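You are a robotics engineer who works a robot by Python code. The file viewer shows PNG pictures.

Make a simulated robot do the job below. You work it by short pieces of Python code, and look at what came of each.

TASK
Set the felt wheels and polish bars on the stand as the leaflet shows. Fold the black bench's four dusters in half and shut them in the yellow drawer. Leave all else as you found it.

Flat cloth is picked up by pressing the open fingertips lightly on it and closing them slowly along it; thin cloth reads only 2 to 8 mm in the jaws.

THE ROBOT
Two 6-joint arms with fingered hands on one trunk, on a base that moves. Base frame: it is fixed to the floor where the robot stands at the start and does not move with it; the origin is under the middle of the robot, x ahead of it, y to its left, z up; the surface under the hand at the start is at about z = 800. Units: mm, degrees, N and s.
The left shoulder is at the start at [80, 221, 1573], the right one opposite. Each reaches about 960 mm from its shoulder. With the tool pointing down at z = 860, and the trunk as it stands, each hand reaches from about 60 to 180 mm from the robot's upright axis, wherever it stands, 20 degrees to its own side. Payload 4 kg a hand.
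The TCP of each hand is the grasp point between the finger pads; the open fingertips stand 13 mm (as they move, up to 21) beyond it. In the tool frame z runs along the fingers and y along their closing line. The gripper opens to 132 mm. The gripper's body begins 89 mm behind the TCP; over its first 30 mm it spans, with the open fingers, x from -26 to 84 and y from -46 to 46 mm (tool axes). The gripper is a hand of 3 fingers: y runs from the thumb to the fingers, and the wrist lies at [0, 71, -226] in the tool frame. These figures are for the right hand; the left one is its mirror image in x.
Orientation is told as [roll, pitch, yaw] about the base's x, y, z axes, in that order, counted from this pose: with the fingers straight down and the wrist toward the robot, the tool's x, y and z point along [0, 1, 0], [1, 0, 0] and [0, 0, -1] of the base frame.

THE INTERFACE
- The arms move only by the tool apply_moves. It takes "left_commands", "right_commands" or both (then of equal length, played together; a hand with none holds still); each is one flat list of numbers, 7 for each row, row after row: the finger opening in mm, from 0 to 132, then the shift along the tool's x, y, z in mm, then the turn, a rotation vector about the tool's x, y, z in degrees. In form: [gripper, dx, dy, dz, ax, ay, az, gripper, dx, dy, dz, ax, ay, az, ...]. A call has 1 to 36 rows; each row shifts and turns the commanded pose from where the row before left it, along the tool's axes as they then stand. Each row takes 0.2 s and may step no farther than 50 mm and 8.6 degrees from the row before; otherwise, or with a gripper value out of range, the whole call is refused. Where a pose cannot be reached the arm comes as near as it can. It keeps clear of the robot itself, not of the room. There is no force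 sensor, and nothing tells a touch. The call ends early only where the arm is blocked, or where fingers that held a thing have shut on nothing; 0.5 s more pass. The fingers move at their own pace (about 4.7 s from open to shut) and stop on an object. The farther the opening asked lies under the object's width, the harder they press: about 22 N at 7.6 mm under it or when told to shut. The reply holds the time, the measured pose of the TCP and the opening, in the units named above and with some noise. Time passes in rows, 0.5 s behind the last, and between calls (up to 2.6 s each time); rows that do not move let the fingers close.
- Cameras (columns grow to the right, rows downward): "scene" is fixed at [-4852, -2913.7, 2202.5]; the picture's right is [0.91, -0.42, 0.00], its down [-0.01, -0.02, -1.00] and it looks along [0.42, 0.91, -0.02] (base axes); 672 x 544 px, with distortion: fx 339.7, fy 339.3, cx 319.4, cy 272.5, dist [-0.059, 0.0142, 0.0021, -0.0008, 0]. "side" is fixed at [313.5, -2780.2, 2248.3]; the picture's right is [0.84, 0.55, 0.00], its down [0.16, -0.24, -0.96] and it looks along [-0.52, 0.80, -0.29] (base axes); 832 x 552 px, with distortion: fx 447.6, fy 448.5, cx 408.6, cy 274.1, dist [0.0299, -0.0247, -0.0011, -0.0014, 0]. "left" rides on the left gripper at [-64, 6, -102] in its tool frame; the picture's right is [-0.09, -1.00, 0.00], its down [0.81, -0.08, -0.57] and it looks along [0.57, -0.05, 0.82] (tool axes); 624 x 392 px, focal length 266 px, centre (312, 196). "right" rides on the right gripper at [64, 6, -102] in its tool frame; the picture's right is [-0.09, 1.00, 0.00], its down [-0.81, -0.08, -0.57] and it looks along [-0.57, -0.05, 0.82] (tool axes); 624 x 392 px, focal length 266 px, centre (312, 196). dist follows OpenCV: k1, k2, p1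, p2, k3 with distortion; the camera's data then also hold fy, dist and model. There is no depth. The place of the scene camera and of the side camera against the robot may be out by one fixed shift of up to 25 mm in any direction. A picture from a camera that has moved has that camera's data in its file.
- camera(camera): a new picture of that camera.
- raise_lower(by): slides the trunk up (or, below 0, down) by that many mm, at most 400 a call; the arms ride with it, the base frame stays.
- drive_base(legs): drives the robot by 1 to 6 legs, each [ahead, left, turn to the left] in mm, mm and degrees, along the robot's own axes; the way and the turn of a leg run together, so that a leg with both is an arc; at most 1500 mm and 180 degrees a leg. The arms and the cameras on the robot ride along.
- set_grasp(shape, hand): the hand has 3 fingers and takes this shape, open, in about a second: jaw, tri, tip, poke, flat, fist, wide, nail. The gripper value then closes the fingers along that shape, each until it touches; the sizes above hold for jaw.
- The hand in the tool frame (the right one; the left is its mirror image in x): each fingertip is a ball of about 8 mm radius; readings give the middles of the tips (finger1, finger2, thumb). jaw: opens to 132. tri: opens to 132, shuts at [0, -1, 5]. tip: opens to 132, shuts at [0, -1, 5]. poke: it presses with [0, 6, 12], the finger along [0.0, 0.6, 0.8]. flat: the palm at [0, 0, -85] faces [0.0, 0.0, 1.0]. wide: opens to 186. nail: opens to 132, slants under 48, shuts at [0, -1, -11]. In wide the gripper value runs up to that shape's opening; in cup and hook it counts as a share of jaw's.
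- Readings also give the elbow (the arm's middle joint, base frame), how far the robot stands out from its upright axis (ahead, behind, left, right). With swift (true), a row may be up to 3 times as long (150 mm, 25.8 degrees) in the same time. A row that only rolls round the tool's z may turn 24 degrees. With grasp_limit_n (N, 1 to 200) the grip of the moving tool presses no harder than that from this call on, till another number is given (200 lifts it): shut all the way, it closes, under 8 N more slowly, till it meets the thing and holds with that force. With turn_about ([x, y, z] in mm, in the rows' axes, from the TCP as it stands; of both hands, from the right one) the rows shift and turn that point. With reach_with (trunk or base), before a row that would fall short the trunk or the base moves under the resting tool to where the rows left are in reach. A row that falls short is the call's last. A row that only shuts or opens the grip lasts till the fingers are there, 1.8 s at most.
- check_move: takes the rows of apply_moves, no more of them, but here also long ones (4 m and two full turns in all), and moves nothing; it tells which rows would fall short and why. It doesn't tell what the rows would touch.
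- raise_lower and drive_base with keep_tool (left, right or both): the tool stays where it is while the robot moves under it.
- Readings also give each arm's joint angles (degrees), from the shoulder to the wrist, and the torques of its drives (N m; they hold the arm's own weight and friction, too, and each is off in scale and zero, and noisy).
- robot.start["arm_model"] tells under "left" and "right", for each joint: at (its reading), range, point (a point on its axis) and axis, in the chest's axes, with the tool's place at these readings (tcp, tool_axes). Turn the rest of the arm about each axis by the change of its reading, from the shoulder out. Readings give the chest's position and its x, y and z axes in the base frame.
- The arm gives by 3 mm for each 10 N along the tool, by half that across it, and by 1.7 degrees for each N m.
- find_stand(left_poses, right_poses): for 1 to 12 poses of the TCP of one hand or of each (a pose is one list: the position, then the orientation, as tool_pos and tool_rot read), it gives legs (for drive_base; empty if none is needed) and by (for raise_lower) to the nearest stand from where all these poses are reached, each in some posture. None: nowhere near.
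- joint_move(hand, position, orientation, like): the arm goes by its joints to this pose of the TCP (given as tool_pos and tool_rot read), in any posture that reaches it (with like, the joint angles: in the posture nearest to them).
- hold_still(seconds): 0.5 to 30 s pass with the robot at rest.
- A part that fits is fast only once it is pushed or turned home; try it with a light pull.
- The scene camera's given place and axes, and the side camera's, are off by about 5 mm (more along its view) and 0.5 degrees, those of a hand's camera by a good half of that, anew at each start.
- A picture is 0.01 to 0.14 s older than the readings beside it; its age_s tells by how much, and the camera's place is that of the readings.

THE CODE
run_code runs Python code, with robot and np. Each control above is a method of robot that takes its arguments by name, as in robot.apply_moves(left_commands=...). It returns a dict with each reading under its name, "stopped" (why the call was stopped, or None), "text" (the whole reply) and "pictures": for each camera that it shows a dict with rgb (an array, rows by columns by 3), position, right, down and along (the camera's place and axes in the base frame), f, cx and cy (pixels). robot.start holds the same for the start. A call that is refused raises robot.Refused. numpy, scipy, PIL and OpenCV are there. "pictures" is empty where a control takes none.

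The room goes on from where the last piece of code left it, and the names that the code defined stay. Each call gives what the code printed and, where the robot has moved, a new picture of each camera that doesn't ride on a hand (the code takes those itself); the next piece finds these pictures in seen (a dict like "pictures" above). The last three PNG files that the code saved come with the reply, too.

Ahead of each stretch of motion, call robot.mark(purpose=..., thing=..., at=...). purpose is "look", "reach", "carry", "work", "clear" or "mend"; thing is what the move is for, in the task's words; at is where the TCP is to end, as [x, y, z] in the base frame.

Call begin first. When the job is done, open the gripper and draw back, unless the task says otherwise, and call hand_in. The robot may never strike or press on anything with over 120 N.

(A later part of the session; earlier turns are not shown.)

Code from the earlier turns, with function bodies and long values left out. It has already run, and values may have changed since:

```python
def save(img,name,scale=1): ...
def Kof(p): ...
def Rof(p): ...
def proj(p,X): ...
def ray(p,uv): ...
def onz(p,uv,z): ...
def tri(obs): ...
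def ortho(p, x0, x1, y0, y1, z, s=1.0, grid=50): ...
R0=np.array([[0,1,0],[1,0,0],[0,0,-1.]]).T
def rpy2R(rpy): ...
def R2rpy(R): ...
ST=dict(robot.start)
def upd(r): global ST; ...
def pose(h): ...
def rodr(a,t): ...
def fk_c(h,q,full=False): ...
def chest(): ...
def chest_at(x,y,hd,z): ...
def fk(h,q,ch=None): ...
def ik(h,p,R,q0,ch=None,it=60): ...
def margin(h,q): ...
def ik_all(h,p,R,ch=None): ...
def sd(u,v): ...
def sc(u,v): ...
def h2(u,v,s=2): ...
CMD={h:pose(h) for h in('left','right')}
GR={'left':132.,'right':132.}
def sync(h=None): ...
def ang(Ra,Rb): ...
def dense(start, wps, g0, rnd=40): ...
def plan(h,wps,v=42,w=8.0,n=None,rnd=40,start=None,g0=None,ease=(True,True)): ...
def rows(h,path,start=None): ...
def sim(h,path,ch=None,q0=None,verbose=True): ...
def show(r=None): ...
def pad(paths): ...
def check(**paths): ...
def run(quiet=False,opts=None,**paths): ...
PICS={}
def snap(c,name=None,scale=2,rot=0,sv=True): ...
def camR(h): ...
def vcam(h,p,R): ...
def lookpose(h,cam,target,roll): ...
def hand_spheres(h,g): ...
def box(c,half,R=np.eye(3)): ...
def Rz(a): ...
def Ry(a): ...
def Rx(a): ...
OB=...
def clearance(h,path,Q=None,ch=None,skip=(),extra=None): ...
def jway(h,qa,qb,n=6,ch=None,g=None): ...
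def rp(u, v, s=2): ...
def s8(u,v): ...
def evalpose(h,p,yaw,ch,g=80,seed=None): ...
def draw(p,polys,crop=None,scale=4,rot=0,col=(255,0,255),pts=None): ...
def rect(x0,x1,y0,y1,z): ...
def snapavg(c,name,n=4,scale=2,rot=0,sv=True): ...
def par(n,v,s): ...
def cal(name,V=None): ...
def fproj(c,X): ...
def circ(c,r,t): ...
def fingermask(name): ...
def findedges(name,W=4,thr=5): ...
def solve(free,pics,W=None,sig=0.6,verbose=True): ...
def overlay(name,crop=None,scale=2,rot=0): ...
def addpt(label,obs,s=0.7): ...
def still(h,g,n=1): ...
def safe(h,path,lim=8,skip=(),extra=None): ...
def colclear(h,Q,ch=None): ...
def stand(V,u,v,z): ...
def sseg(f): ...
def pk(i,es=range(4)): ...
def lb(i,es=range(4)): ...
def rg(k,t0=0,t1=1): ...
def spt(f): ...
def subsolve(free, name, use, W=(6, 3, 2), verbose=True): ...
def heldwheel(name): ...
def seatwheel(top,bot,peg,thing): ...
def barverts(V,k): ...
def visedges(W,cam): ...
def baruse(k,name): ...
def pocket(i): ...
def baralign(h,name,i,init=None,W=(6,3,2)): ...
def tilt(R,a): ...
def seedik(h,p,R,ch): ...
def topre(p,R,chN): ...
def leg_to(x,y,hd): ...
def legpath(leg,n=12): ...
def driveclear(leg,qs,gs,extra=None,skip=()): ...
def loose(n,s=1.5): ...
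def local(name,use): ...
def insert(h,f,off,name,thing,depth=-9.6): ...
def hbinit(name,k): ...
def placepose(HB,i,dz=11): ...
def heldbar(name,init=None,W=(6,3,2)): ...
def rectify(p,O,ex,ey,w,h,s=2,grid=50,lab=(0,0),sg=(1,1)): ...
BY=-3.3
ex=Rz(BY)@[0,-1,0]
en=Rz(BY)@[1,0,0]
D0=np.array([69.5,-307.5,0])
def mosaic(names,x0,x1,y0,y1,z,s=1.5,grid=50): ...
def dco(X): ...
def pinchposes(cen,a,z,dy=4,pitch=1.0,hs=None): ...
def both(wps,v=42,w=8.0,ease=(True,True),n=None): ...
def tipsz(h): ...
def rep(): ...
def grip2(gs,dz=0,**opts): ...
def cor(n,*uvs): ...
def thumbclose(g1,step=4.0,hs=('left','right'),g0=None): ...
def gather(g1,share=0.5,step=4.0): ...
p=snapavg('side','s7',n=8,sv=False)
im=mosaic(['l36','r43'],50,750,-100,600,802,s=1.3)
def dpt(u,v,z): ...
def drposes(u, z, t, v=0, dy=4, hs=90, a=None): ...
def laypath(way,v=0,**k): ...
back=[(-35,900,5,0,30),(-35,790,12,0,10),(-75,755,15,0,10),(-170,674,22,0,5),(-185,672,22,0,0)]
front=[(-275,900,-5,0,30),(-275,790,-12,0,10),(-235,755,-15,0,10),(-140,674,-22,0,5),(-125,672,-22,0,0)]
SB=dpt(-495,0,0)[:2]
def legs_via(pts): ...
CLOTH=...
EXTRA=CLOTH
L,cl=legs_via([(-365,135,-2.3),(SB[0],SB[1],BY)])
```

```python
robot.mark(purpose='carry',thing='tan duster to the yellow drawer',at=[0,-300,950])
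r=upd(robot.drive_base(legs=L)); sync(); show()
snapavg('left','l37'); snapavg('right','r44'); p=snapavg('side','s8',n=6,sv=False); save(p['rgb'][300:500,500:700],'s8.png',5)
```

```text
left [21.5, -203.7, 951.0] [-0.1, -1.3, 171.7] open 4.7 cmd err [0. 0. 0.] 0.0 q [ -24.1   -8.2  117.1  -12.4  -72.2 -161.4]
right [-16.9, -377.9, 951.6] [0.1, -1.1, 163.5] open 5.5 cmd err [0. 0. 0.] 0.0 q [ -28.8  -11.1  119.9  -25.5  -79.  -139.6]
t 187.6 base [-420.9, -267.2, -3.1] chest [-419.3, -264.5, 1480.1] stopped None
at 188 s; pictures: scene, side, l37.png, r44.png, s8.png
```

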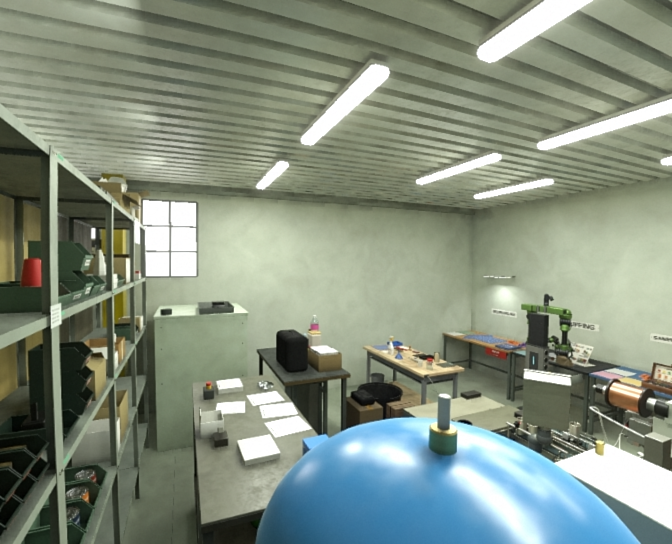

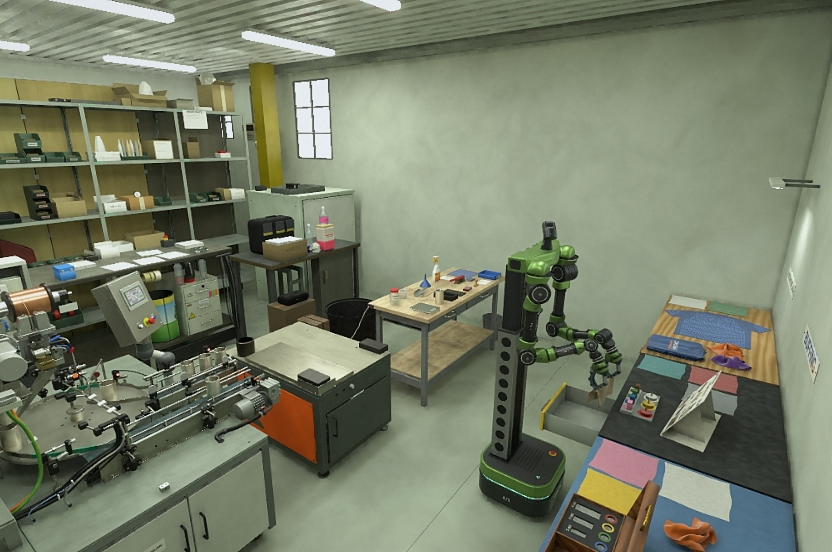

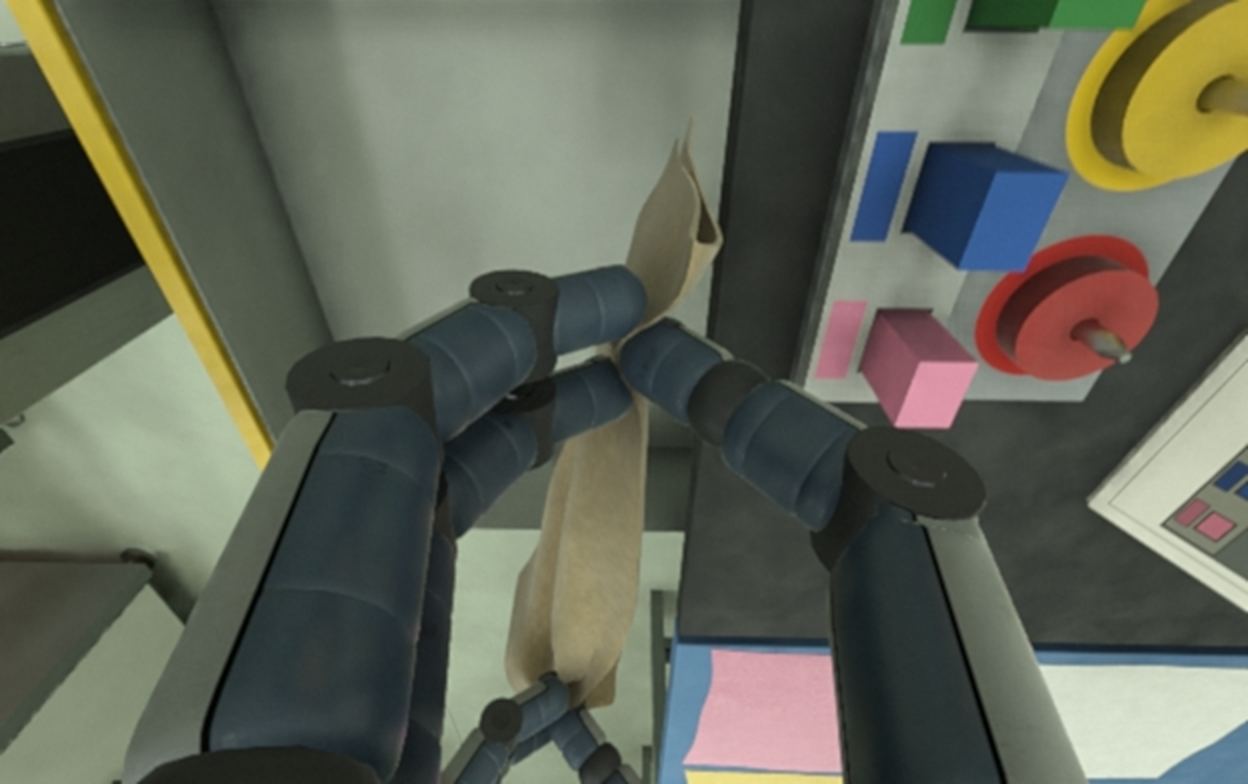

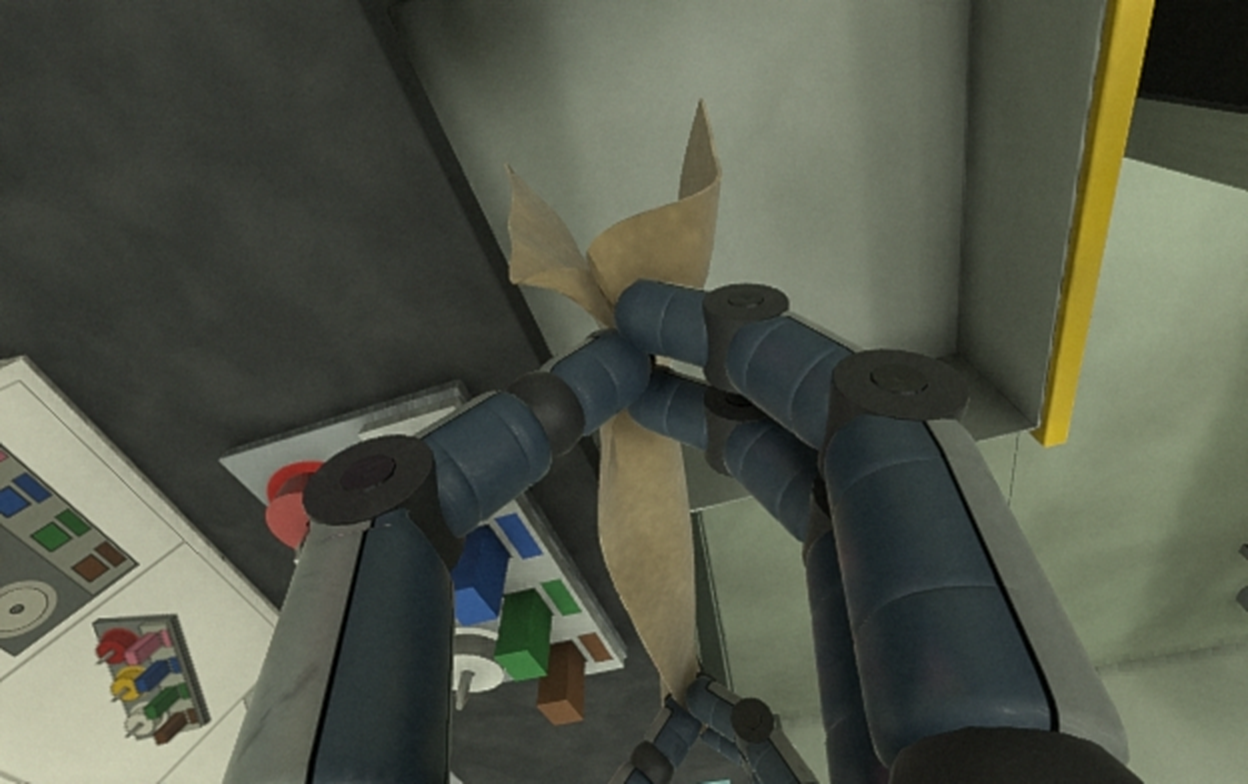

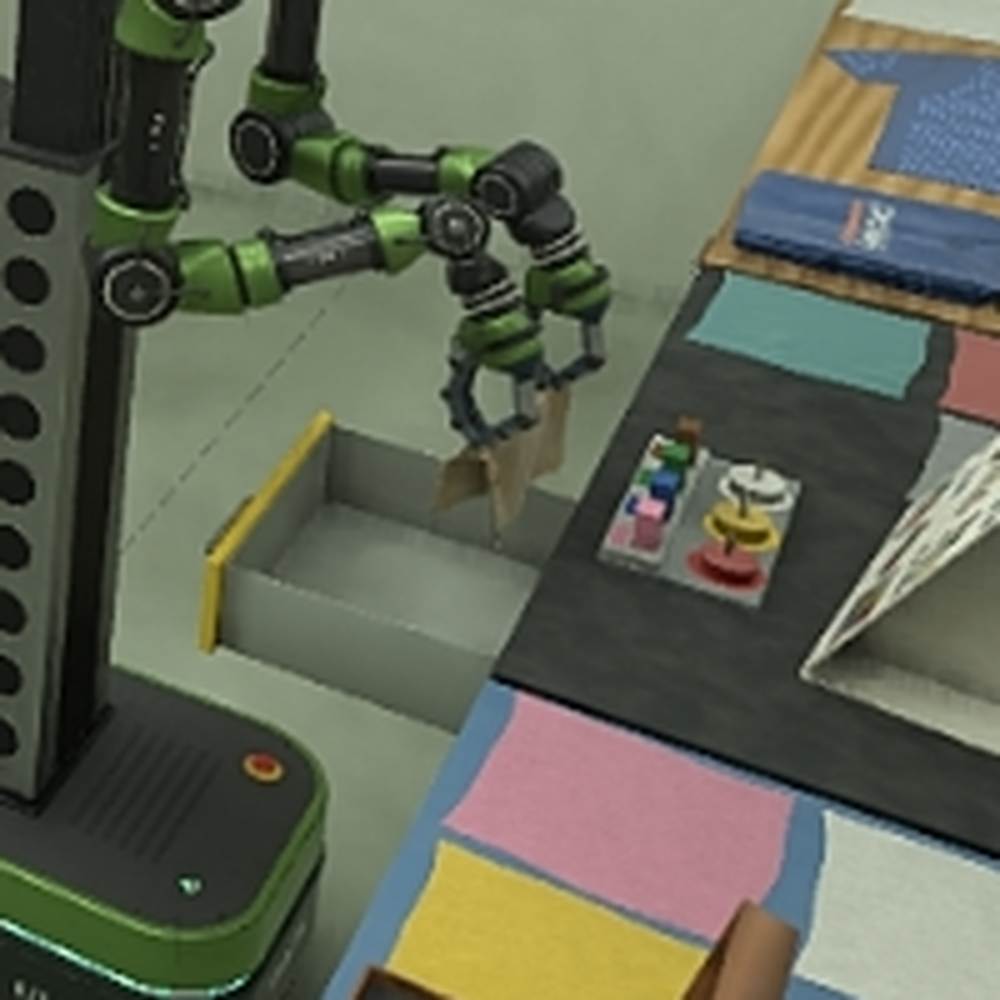

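```python
def drawer_polys(w=186,zf=651,zt=760,u0=-309,u1=42):
    Pp=[]
    for z in(zf,zt): 
        ring=[dpt(u1,w,z),dpt(u0,w,z),dpt(u0,-w,z),dpt(u1,-w,z)]+([dpt(u1,w,z)] if z==zf else [])
        for a,b in zip(ring[:-1],ring[1:]):
            for t in np.arange(0,1,0.1): Pp.append([a+(b-a)*t,a+(b-a)*(t+0.06)])
    for v in(w,-w): Pp.append([dpt(u0,v,zf),dpt(u0,v,zt)])
    for v in np.arange(-300,300,40): Pp.append([dpt(-5,v,801),dpt(-5,v+25,801)])
    return Pp
save(draw(cal('l37'),drawer_polys(),scale=2),'a.png'); save(draw(cal('r44'),drawer_polys(),scale=2),'b.png')
save(draw(PICS['s8'],drawer_polys(),crop=(520,370,640,470),scale=9),'c.png')
```

```text
at 188 s; pictures: a.png, b.png, c.png
```

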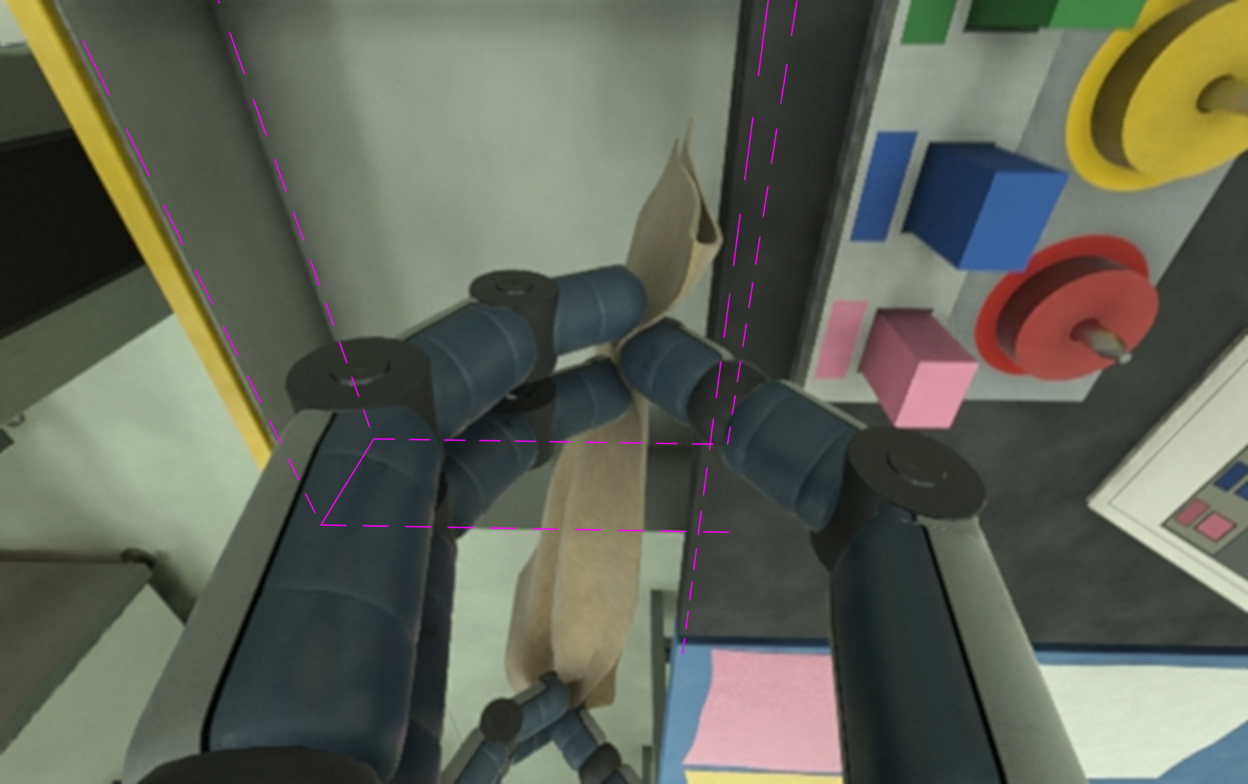

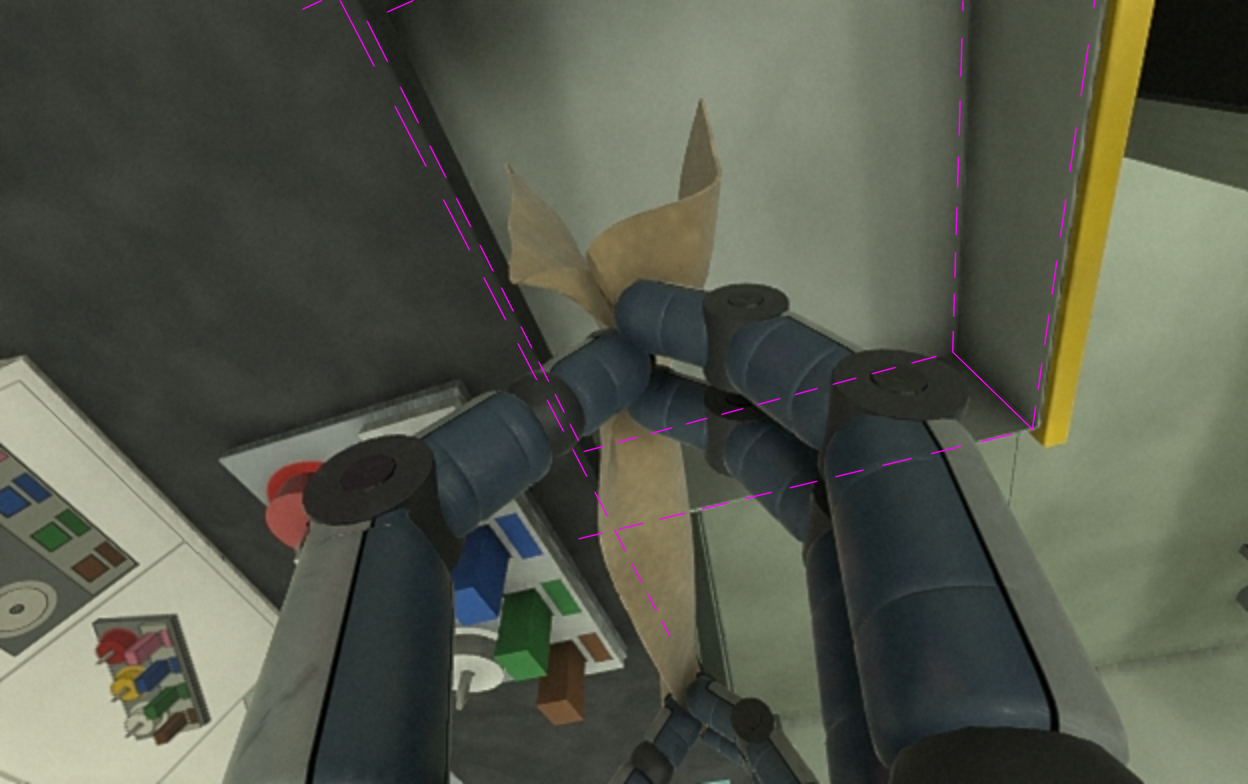

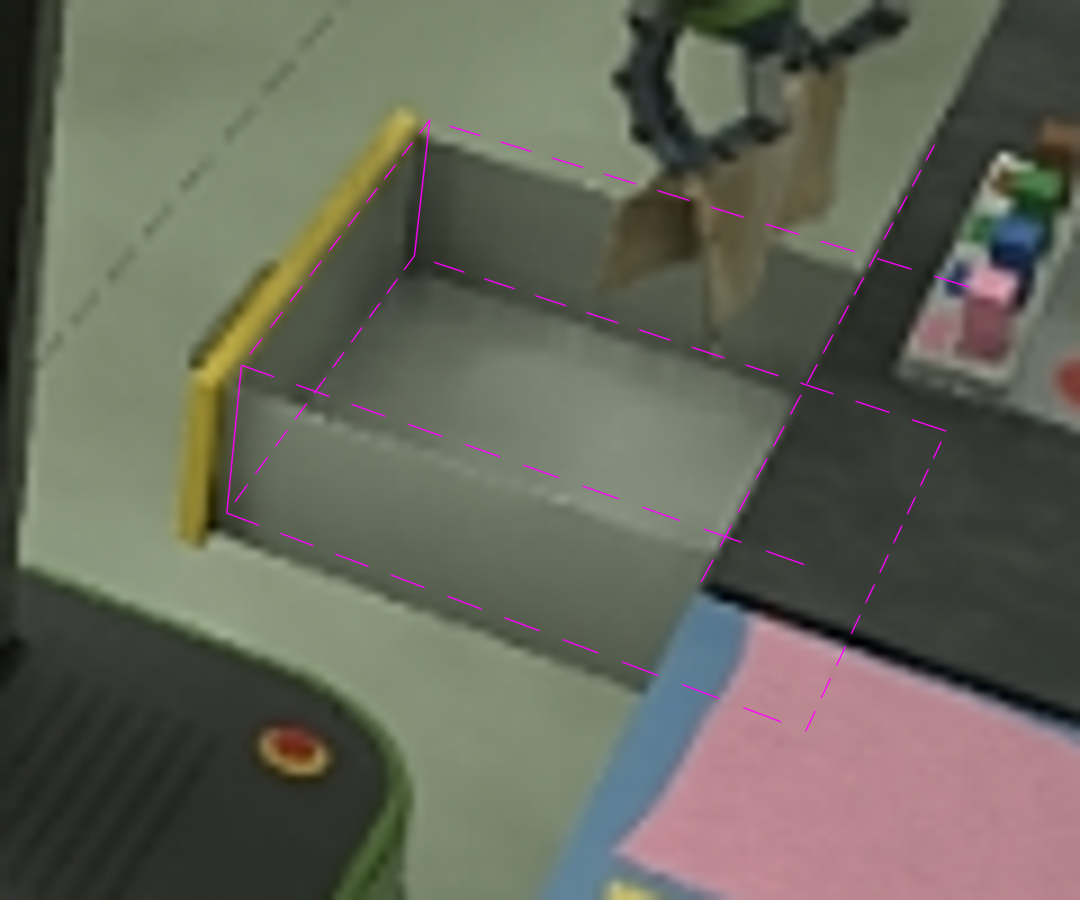

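```python
cl_,cr_=cal('l37'),cal('r44')
save(PICS['l37']['rgb'][0:290,300:420],'a.png',4); save(PICS['r44']['rgb'][0:260,160:560],'b.png',3)
for uv in[(742,5),(727,150),(712,305),(692,490),(678,630)]: print('L edge',dco(onz(cl_,h2(*uv),801)))
for uv in[(362,5),(440,150),(535,340)]: print('R edge top',dco(onz(cr_,h2(*uv),801)))
for uv in[(392,10),(460,150),(550,350)]: print('R edge low',dco(onz(cr_,h2(*uv),773)))
for uv in[(470,528),(680,532)]: print('right wall top',dco(onz(cl_,h2(*uv),760)))
for uv in[(660,447),(690,448)]: print('right wall foot',dco(onz(cl_,h2(*uv),651)))
for uv in[(700,508),(745,497),(990,437),(1030,428)]: print('left wall top',dco(onz(cr_,h2(*uv),760)))
for uv in[(958,352),(965,100)]: print('front foot',dco(onz(cr_,h2(*uv),651)))
for uv in[(215,10),(330,335)]: print('front foot L',dco(onz(cl_,h2(*uv),651)))
for uv in[(1037,427),(1100,50)]: print('front top',dco(onz(cr_,h2(*uv),760)))
for uv in[(65,5),(272,440)]: print('front top L',dco(onz(cl_,h2(*uv),760)))
```

```text
L edge [-14.4 162.6 801. ]
L edge [-14.  112.1 801. ]
L edge [-13.   38.5 801. ]
L edge [-12.6 -95.8 801. ]
L edge [ -11.1 -263.1  801. ]
R edge top [ -12.  -173.3  801. ]
R edge top [ -14.2 -118.8  801. ]
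R edge top [-14.7 -18.6 801. ]
R edge low [ -13.2 -171.6  773. ]
R edge low [ -13.8 -113.4  773. ]
R edge low [-11.    4.3 773. ]
right wall top [-184.9 -187.   760. ]
right wall top [ -11.6 -187.4  760. ]
right wall foot [ -23.8 -191.4  651. ]
right wall foot [   6.  -192.1  651. ]
left wall top [-62.4 185.  760. ]
left wall top [-98.9 184.8 760. ]
left wall top [-280.4  184.1  760. ]
left wall top [-307.6  184.8  760. ]
front foot [-314.   188.3  651. ]
front foot [-312.5  -21.3  651. ]
front foot L [-313.  160.  651.]
front foot L [-314.8  -68.6  651. ]
front top [-312.4  185.5  760. ]
front top [-314.9  -55.1  760. ]
front top L [-309.   161.7  760. ]
front top L [-314.1  -94.   760. ]
at 188 s; pictures: a.png, b.png
```

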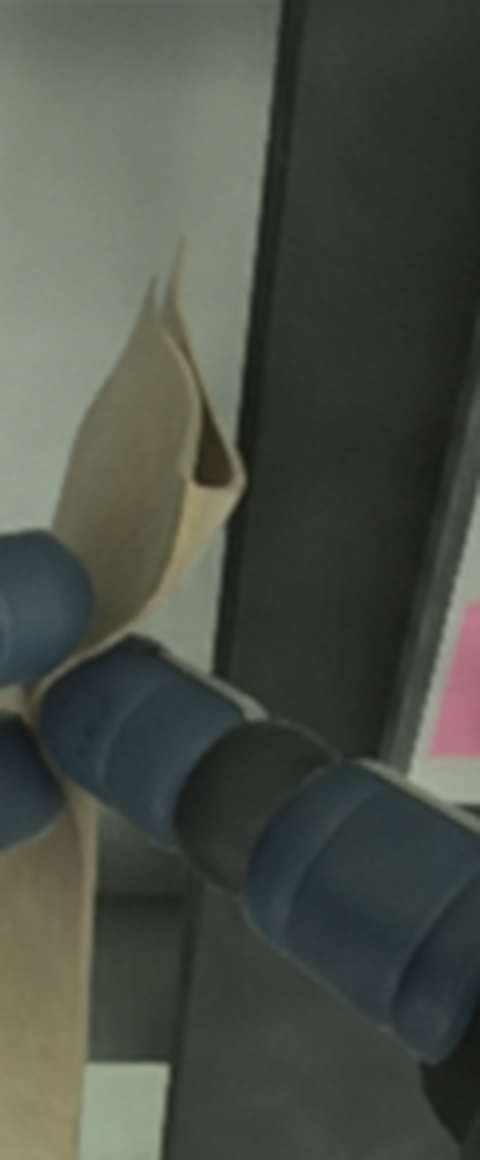

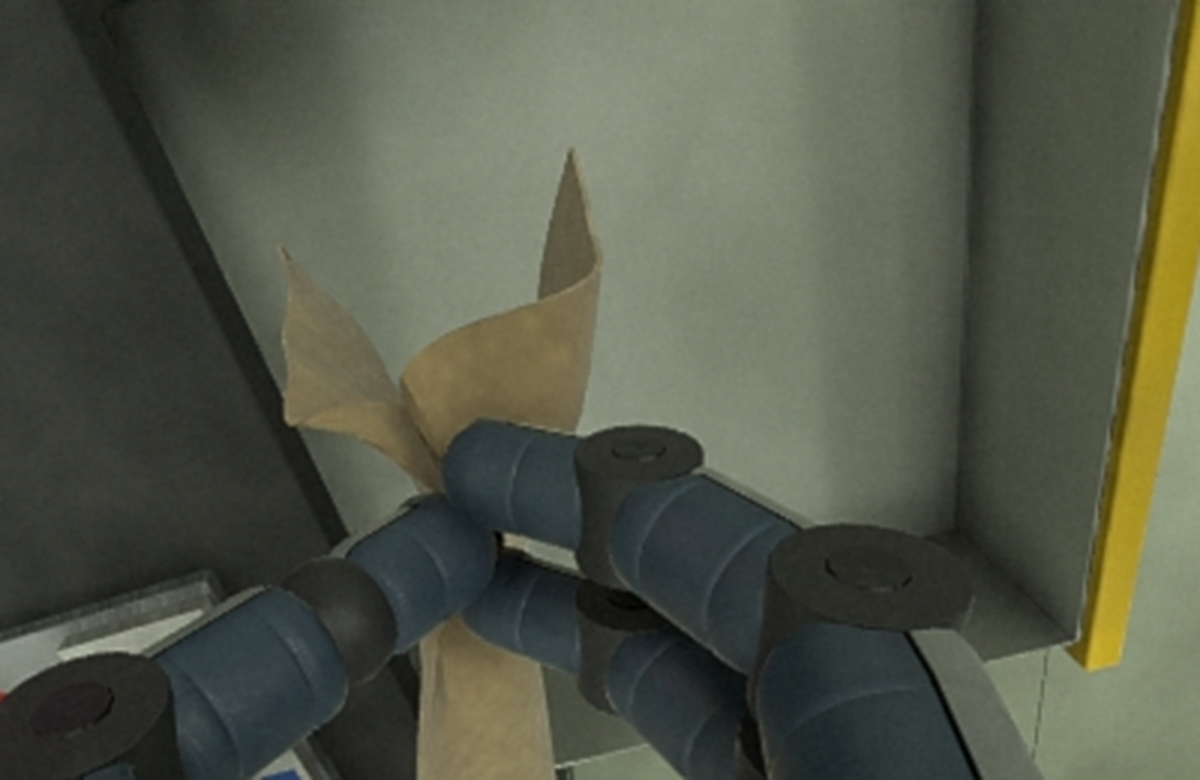

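```python
p,R=PICS['r44']['tool']
def ontoolx(c,uv,x):
    o=R.T@(c['position']-p); d=R.T@ray(c,h2(*uv)); t=(x-o[0])/d[0]; return np.round(o+t*d,1)
print('thumb knuckle',ontoolx(cr_,(368,470),10),'rim',ontoolx(cr_,(303,495),10),'dip',ontoolx(cr_,(548,410),0),'tip',ontoolx(cr_,(620,362),0))
print('finger knuckle',ontoolx(cr_,(898,380),22),'rim',ontoolx(cr_,(968,395),22),'dip',ontoolx(cr_,(745,298),21))
print('thumb prox low',ontoolx(cr_,(225,780),0),ontoolx(cr_,(440,780),0),'finger prox',ontoolx(cr_,(1120,740),12))
```

```text
thumb knuckle [ 10.  -43.1 -36.6] rim [ 10.  -51.7 -41.4] dip [  0.  -17.9 -10.3] tip [ 0.  -2.6  6.6]
finger knuckle [ 22.   38.5 -39.2] rim [ 22.   45.7 -43.7] dip [21.  23.4 -7.8]
thumb prox low [  0.  -47.7 -76.4] [  0.  -22.4 -77.2] finger prox [ 12.   42.1 -80.5]
at 188 s; pictures: none, as the robot has not moved
```

```python
_hs0=hand_spheres
def hand_spheres(h,g):
    S=_hs0(h,g); e=g*0.25
    return np.vstack([S,[[0,-43-e,-37,12],[12,39+e,-39,11],[-12,39+e,-39,11],[0,-36-e/2,-76,13],[0,-18-g*0.45,-10,9]]])
c,hf,B=OB['table']; print(dco(c-B[:,0]*hf[0]))
OB['table']=(c-np.array(en)*(dco(c-B[:,0]*hf[0])[0]+13.5),hf,B); print(dco(OB['table'][0]-B[:,0]*hf[0]))
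c,hf,B=OB['dfloor']; OB['dfloor']=(np.array([c[0],c[1],653.]),hf,B)
for k in('dL','dR','dfront'): print(k,dco(OB[k][0]),OB[k][1])
print('hand dist',np.linalg.norm(CMD['left'][0]-CMD['right'][0]))
hs=np.linalg.norm((CMD['left'][0]-CMD['right'][0])[:2])/2
way=[(-62,860,8,0,30),(-54,792,14,0,12),(-100,762,16,0,20),(-195,686,16,0,10),(-214,681,16,0,0)]
W=laypath(way,v=-1,hs=hs)
P=both(W,v=18,w=5)
for h in P:
    Q=sim(h,P[h]); print(clearance(h,P[h],Q))
print([tuple(dco((a[0]+b[0])/2)[[0,2]]) for a,b in zip(P['left'],P['right'])])
```

```text
[ -5.  249.7 786.5]
[-13.5 249.7 786.5]
dL [-135.  188.  705.] [178.   2.  55.]
dR [-135. -188.  705.] [178.   2.  55.]
dfront [-320.    -0.   705.5] [ 10. 204.  60.]
hand dist 178.38318306387515
left rows 21 err 0.0 margin 12.6 jump 6.3 q [-65.7 -18.7  72.2 -70.8 -54.9 -65. ]
{'dfloor': (10, 20, 7), 'dfront': (19, 20, 23), 'dL': (19, 20, 24), 'table': (21, 8, 33), 'block': (52, 8, 29), 'stand': (57, 8, 29)}
right rows 21 err 0.0 margin 28.4 jump 6.8 q [-60.6 -22.4  74.3 -73.9 -50.8 -64.4]
{'dfloor': (10, 20, 0), 'dR': (17, 20, 24), 'dfront': (19, 20, 23), 'table': (22, 8, 33)}
[(np.float64(-67.5), np.float64(942.6)), (np.float64(-66.4), np.float64(925.2)), (np.float64(-65.2), np.float64(907.9)), (np.float64(-64.1), np.float64(890.5)), (np.float64(-62.8), np.float64(873.0)), (np.float64(-61.2), np.float64(855.4)), (np.float64(-59.4), np.float64(837.7)), (np.float64(-57.3), np.float64(820.0)), (np.float64(-55.3), np.float64(802.3)), (np.float64(-62.2), np.float64(786.8)), (np.float64(-77.1), np.float64(776.9)), (np.float64(-91.9), np.float64(767.1)), (np.float64(-106.4), np.float64(756.7)), (np.float64(-120.4), np.float64(745.7)), (np.float64(-134.3), np.float64(734.6)), (np.float64(-148.2), np.float64(723.4)), (np.float64(-162.1), np.float64(712.3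)), (np.float64(-176.0), np.float64(701.2)), (np.float64(-190.0), np.float64(690.1)), (np.float64(-206.2), np.float64(683.0)), (np.float64(-214.0), np.float64(681.0))]
at 188 s; pictures: none, as the robot has not moved
```

```python
robot.mark(purpose='carry',thing='tan duster into the yellow drawer',at=list(map(float,dpt(-214,0,681))))
run(**P)
snapavg('left','l38'); snapavg('right','r45'); p=snapavg('side','s9',n=6,sv=False); save(p['rgb'][360:470,520:640],'s9.png',8)
```

```text
left [-139.5, -208.2, 681.1] [1.2, 16.1, -179.1] open 4.2 cmd err [-0.4 -1.1  0.1] 0.2 q [-65.9 -18.9  72.2 -71.  -55.  -64.5]
right [-149.6, -387.3, 681.5] [-1.4, 15.8, 172.4] open 5.5 cmd err [-0.3 -2.1  0.5] 0.3 q [-60.5 -22.5  74.6 -73.6 -50.8 -64.6]
t 192.7 base [-420.9, -267.4, -3.1] chest [-420.9, -267.2, 1480.1] stopped None
at 193 s; pictures: scene, side, l38.png, r45.png, s9.png
```

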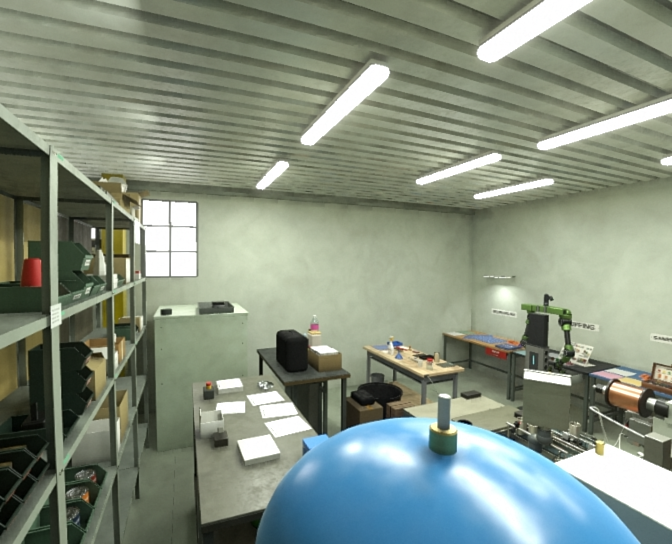

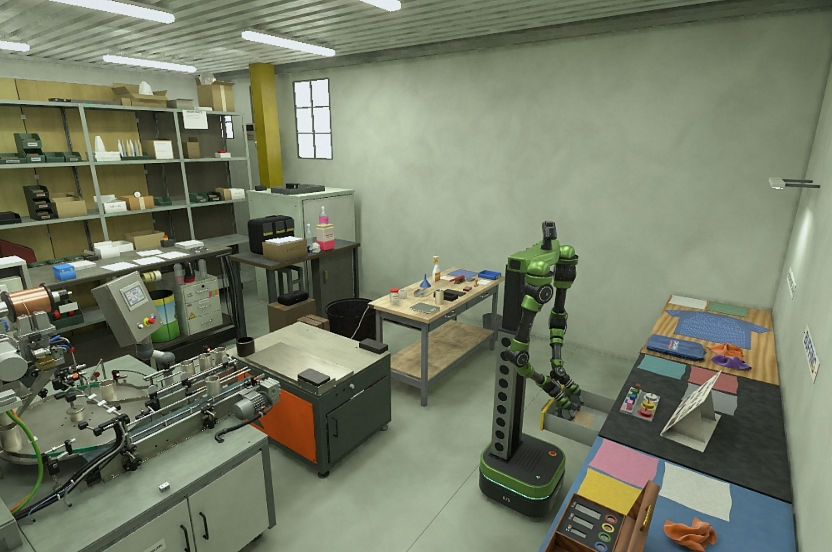

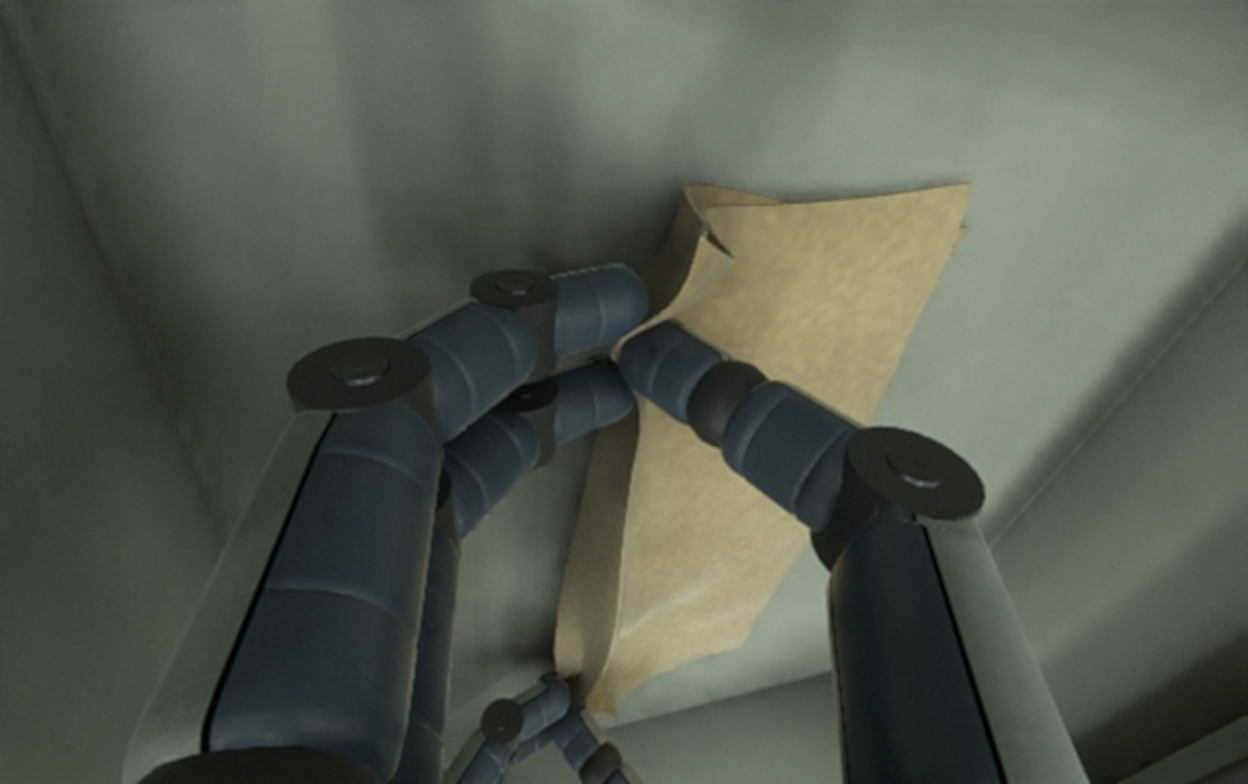

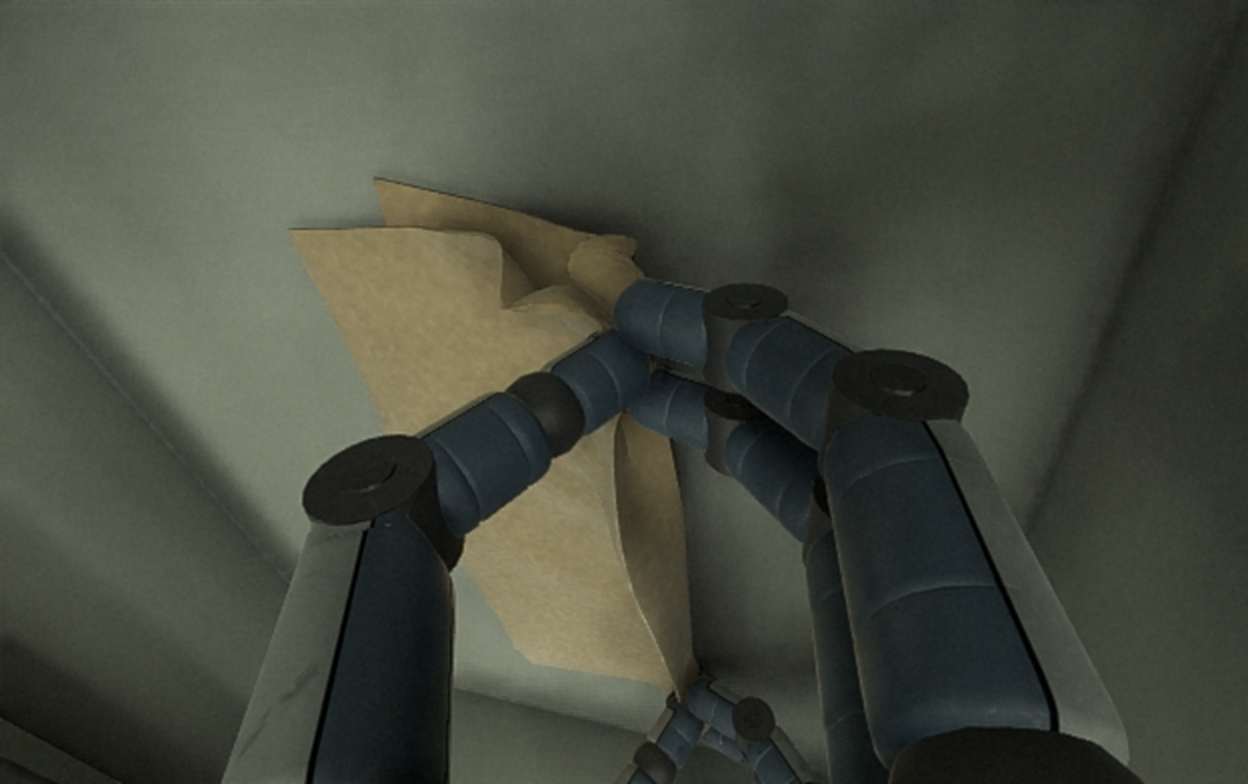

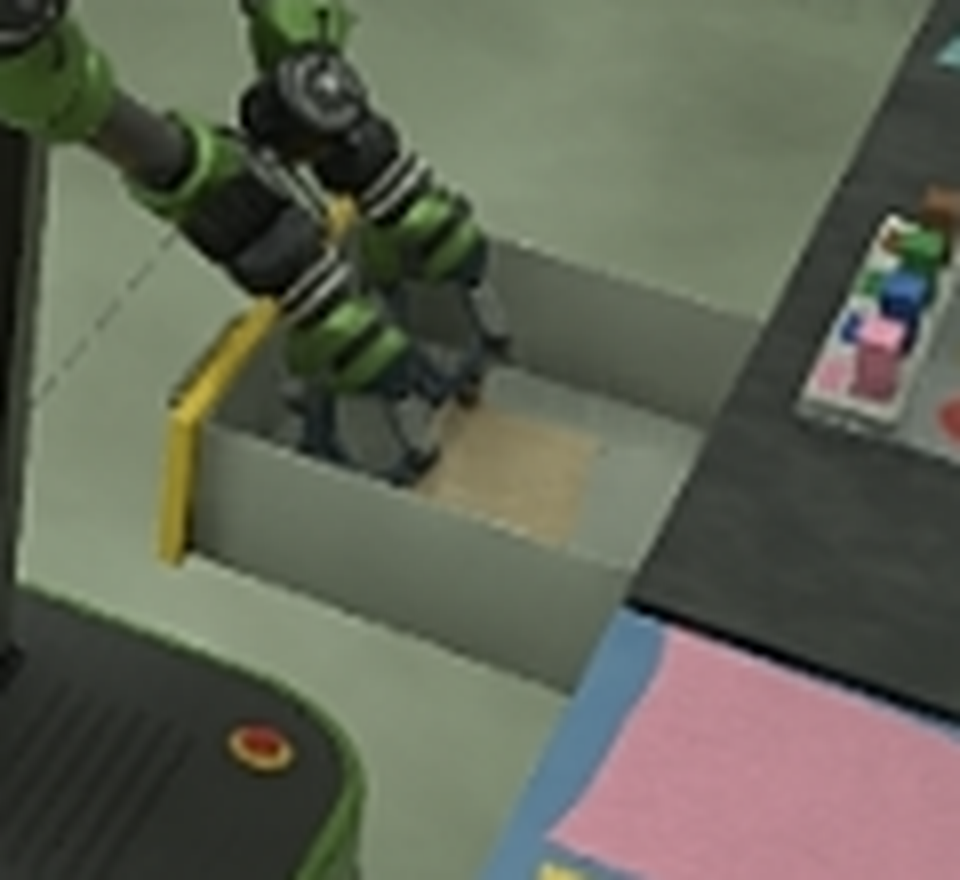

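```python
cl_,cr_=cal('l38'),cal('r45')
X,e=tri([(cl_,h2(971,183)),(cr_,h2(531,662))]); print('left top corner',dco(X),e)
X,e=tri([(cl_,h2(742,647)),(cr_,h2(290,229))]); print('right top corner',dco(X),e)
for z in(655,658):
  print(z,'L',[dco(onz(cl_,h2(*uv),z)) for uv in[(971,183),(967,228),(686,186)]])
  print(z,'R',[dco(onz(cr_,h2(*uv),z)) for uv in[(290,229),(374,178),(636,238)]])
  print('wall foot',dco(onz(cl_,h2(700,702),z)),dco(onz(cl_,h2(820,674),z)),dco(onz(cr_,h2(470,692),z)),dco(onz(cr_,h2(600,725),z)))
  print('back foot',dco(onz(cl_,h2(1240,268),z)),dco(onz(cl_,h2(1000,535),z)),dco(onz(cr_,h2(10,260),z)),dco(onz(cr_,h2(280,572),z)))
```

```text
left top corner [-113.9  123.3  654.2] [array([1.1, 0.3]), array([ 0.5, -0.3])]
right top corner [-105.6 -121.5  654.7] [array([-0.4, -0.3]), array([-0.8,  0.3])]
655 L [array([-115.8,  123.6,  655. ]), array([-108.5,  111.5,  655. ]), array([-199. ,  115.9,  655. ])]
655 R [array([-106.7, -121.7,  655. ]), array([-143.3, -132.7,  655. ]), array([-211.3, -112.2,  655. ])]
wall foot [-114.1 -182.1  655. ] [ -24.9 -185.5  655. ] [-51.6 183.2 655. ] [-141.7  186.2  655. ]
back foot [ 38.4 104.8 655. ] [ 36.6 -54.5 655. ] [  35.8 -119.5  655. ] [ 36.9  74.4 655. ]
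658 L [array([-119.3,  124.2,  658. ]), array([-112.3,  112.4,  658. ]), array([-200.4,  116.6,  658. ])]
658 R [array([-110.3, -122.5,  658. ]), array([-146. , -133.3,  658. ]), array([-212.3, -113.3,  658. ])]
wall foot [-117.7 -173.6  658. ] [ -30.9 -176.9  658. ] [-56.5 174.7 658. ] [-144.4  177.7  658. ]
back foot [ 30.9 105.8 658. ] [ 29.1 -49.3 658. ] [  28.7 -120.4  658. ] [ 29.8  68.7 658. ]
at 193 s; pictures: none, as the robot has not moved
```

```python
c,hf,B=OB['dfloor']; OB['dfloor']=(np.array([c[0],c[1],650.5]),hf,B)
c,hf,B=OB['dfront']; OB['dfront']=(c-3*np.array(en),hf,B)
def layrows(way,v=0,**k):
    return {h:[(*drposes(u,z,t,v,**k)[h],g) for (u,z,t,g) in way] for h in('left','right')}
P=layrows([(-219,677,16,0),(-222,675,16,8),(-224,676,16,16),(-225,678,16,22),(-227,682,15,26),(-229,692,14,28),(-229,710,12,30),(-225,735,9,32),(-215,765,5,34),(-200,795,2,36),(-185,815,0,38)],v=-1,hs=hs)
for h in P:
    Q=sim(h,P[h]); print(clearance(h,P[h],Q))
robot.mark(purpose='clear',thing='tan duster',at=list(map(float,dpt(-185,0,815))))
run(**P)
snapavg('left','l39'); snapavg('right','r46'); p=snapavg('side','s10',n=6,sv=False); save(p['rgb'][360:470,520:640],'s10.png',8)
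```

```text
left rows 11 err 0.0 margin 38.3 jump 14.1 q [ -43.7  -23.6  106.3  -33.9  -58.2 -120.6]
{'dfloor': (5, 2, 7), 'dfront': (11, 3, 23), 'dL': (16, 1, 24)}
right rows 11 err 0.0 margin 37.3 jump 15.7 q [ -37.7  -26.6  108.2  -32.   -54.2 -125.4]
{'dfloor': (5, 2, 0), 'dfront': (11, 3, 23), 'dR': (14, 1, 24)}
left [-110.5, -210.4, 816.0] [0.2, 0.0, -179.4] open 37.2 cmd err [-0.4 -1.6  1. ] 0.2 q [ -44.1  -23.8  106.7  -33.9  -58.3 -120.4]
right [-121.2, -388.6, 815.3] [-0.1, 0.0, 172.7] open 37.1 cmd err [-0.8 -1.7  0.3] 0.1 q [ -37.8  -27.   108.6  -32.1  -54.1 -125.2]
t 195.5 base [-420.9, -267.4, -3.1] chest [-420.7, -267.1, 1480.1] stopped None
at 196 s; pictures: scene, side, l39.png, r46.png, s10.png
```

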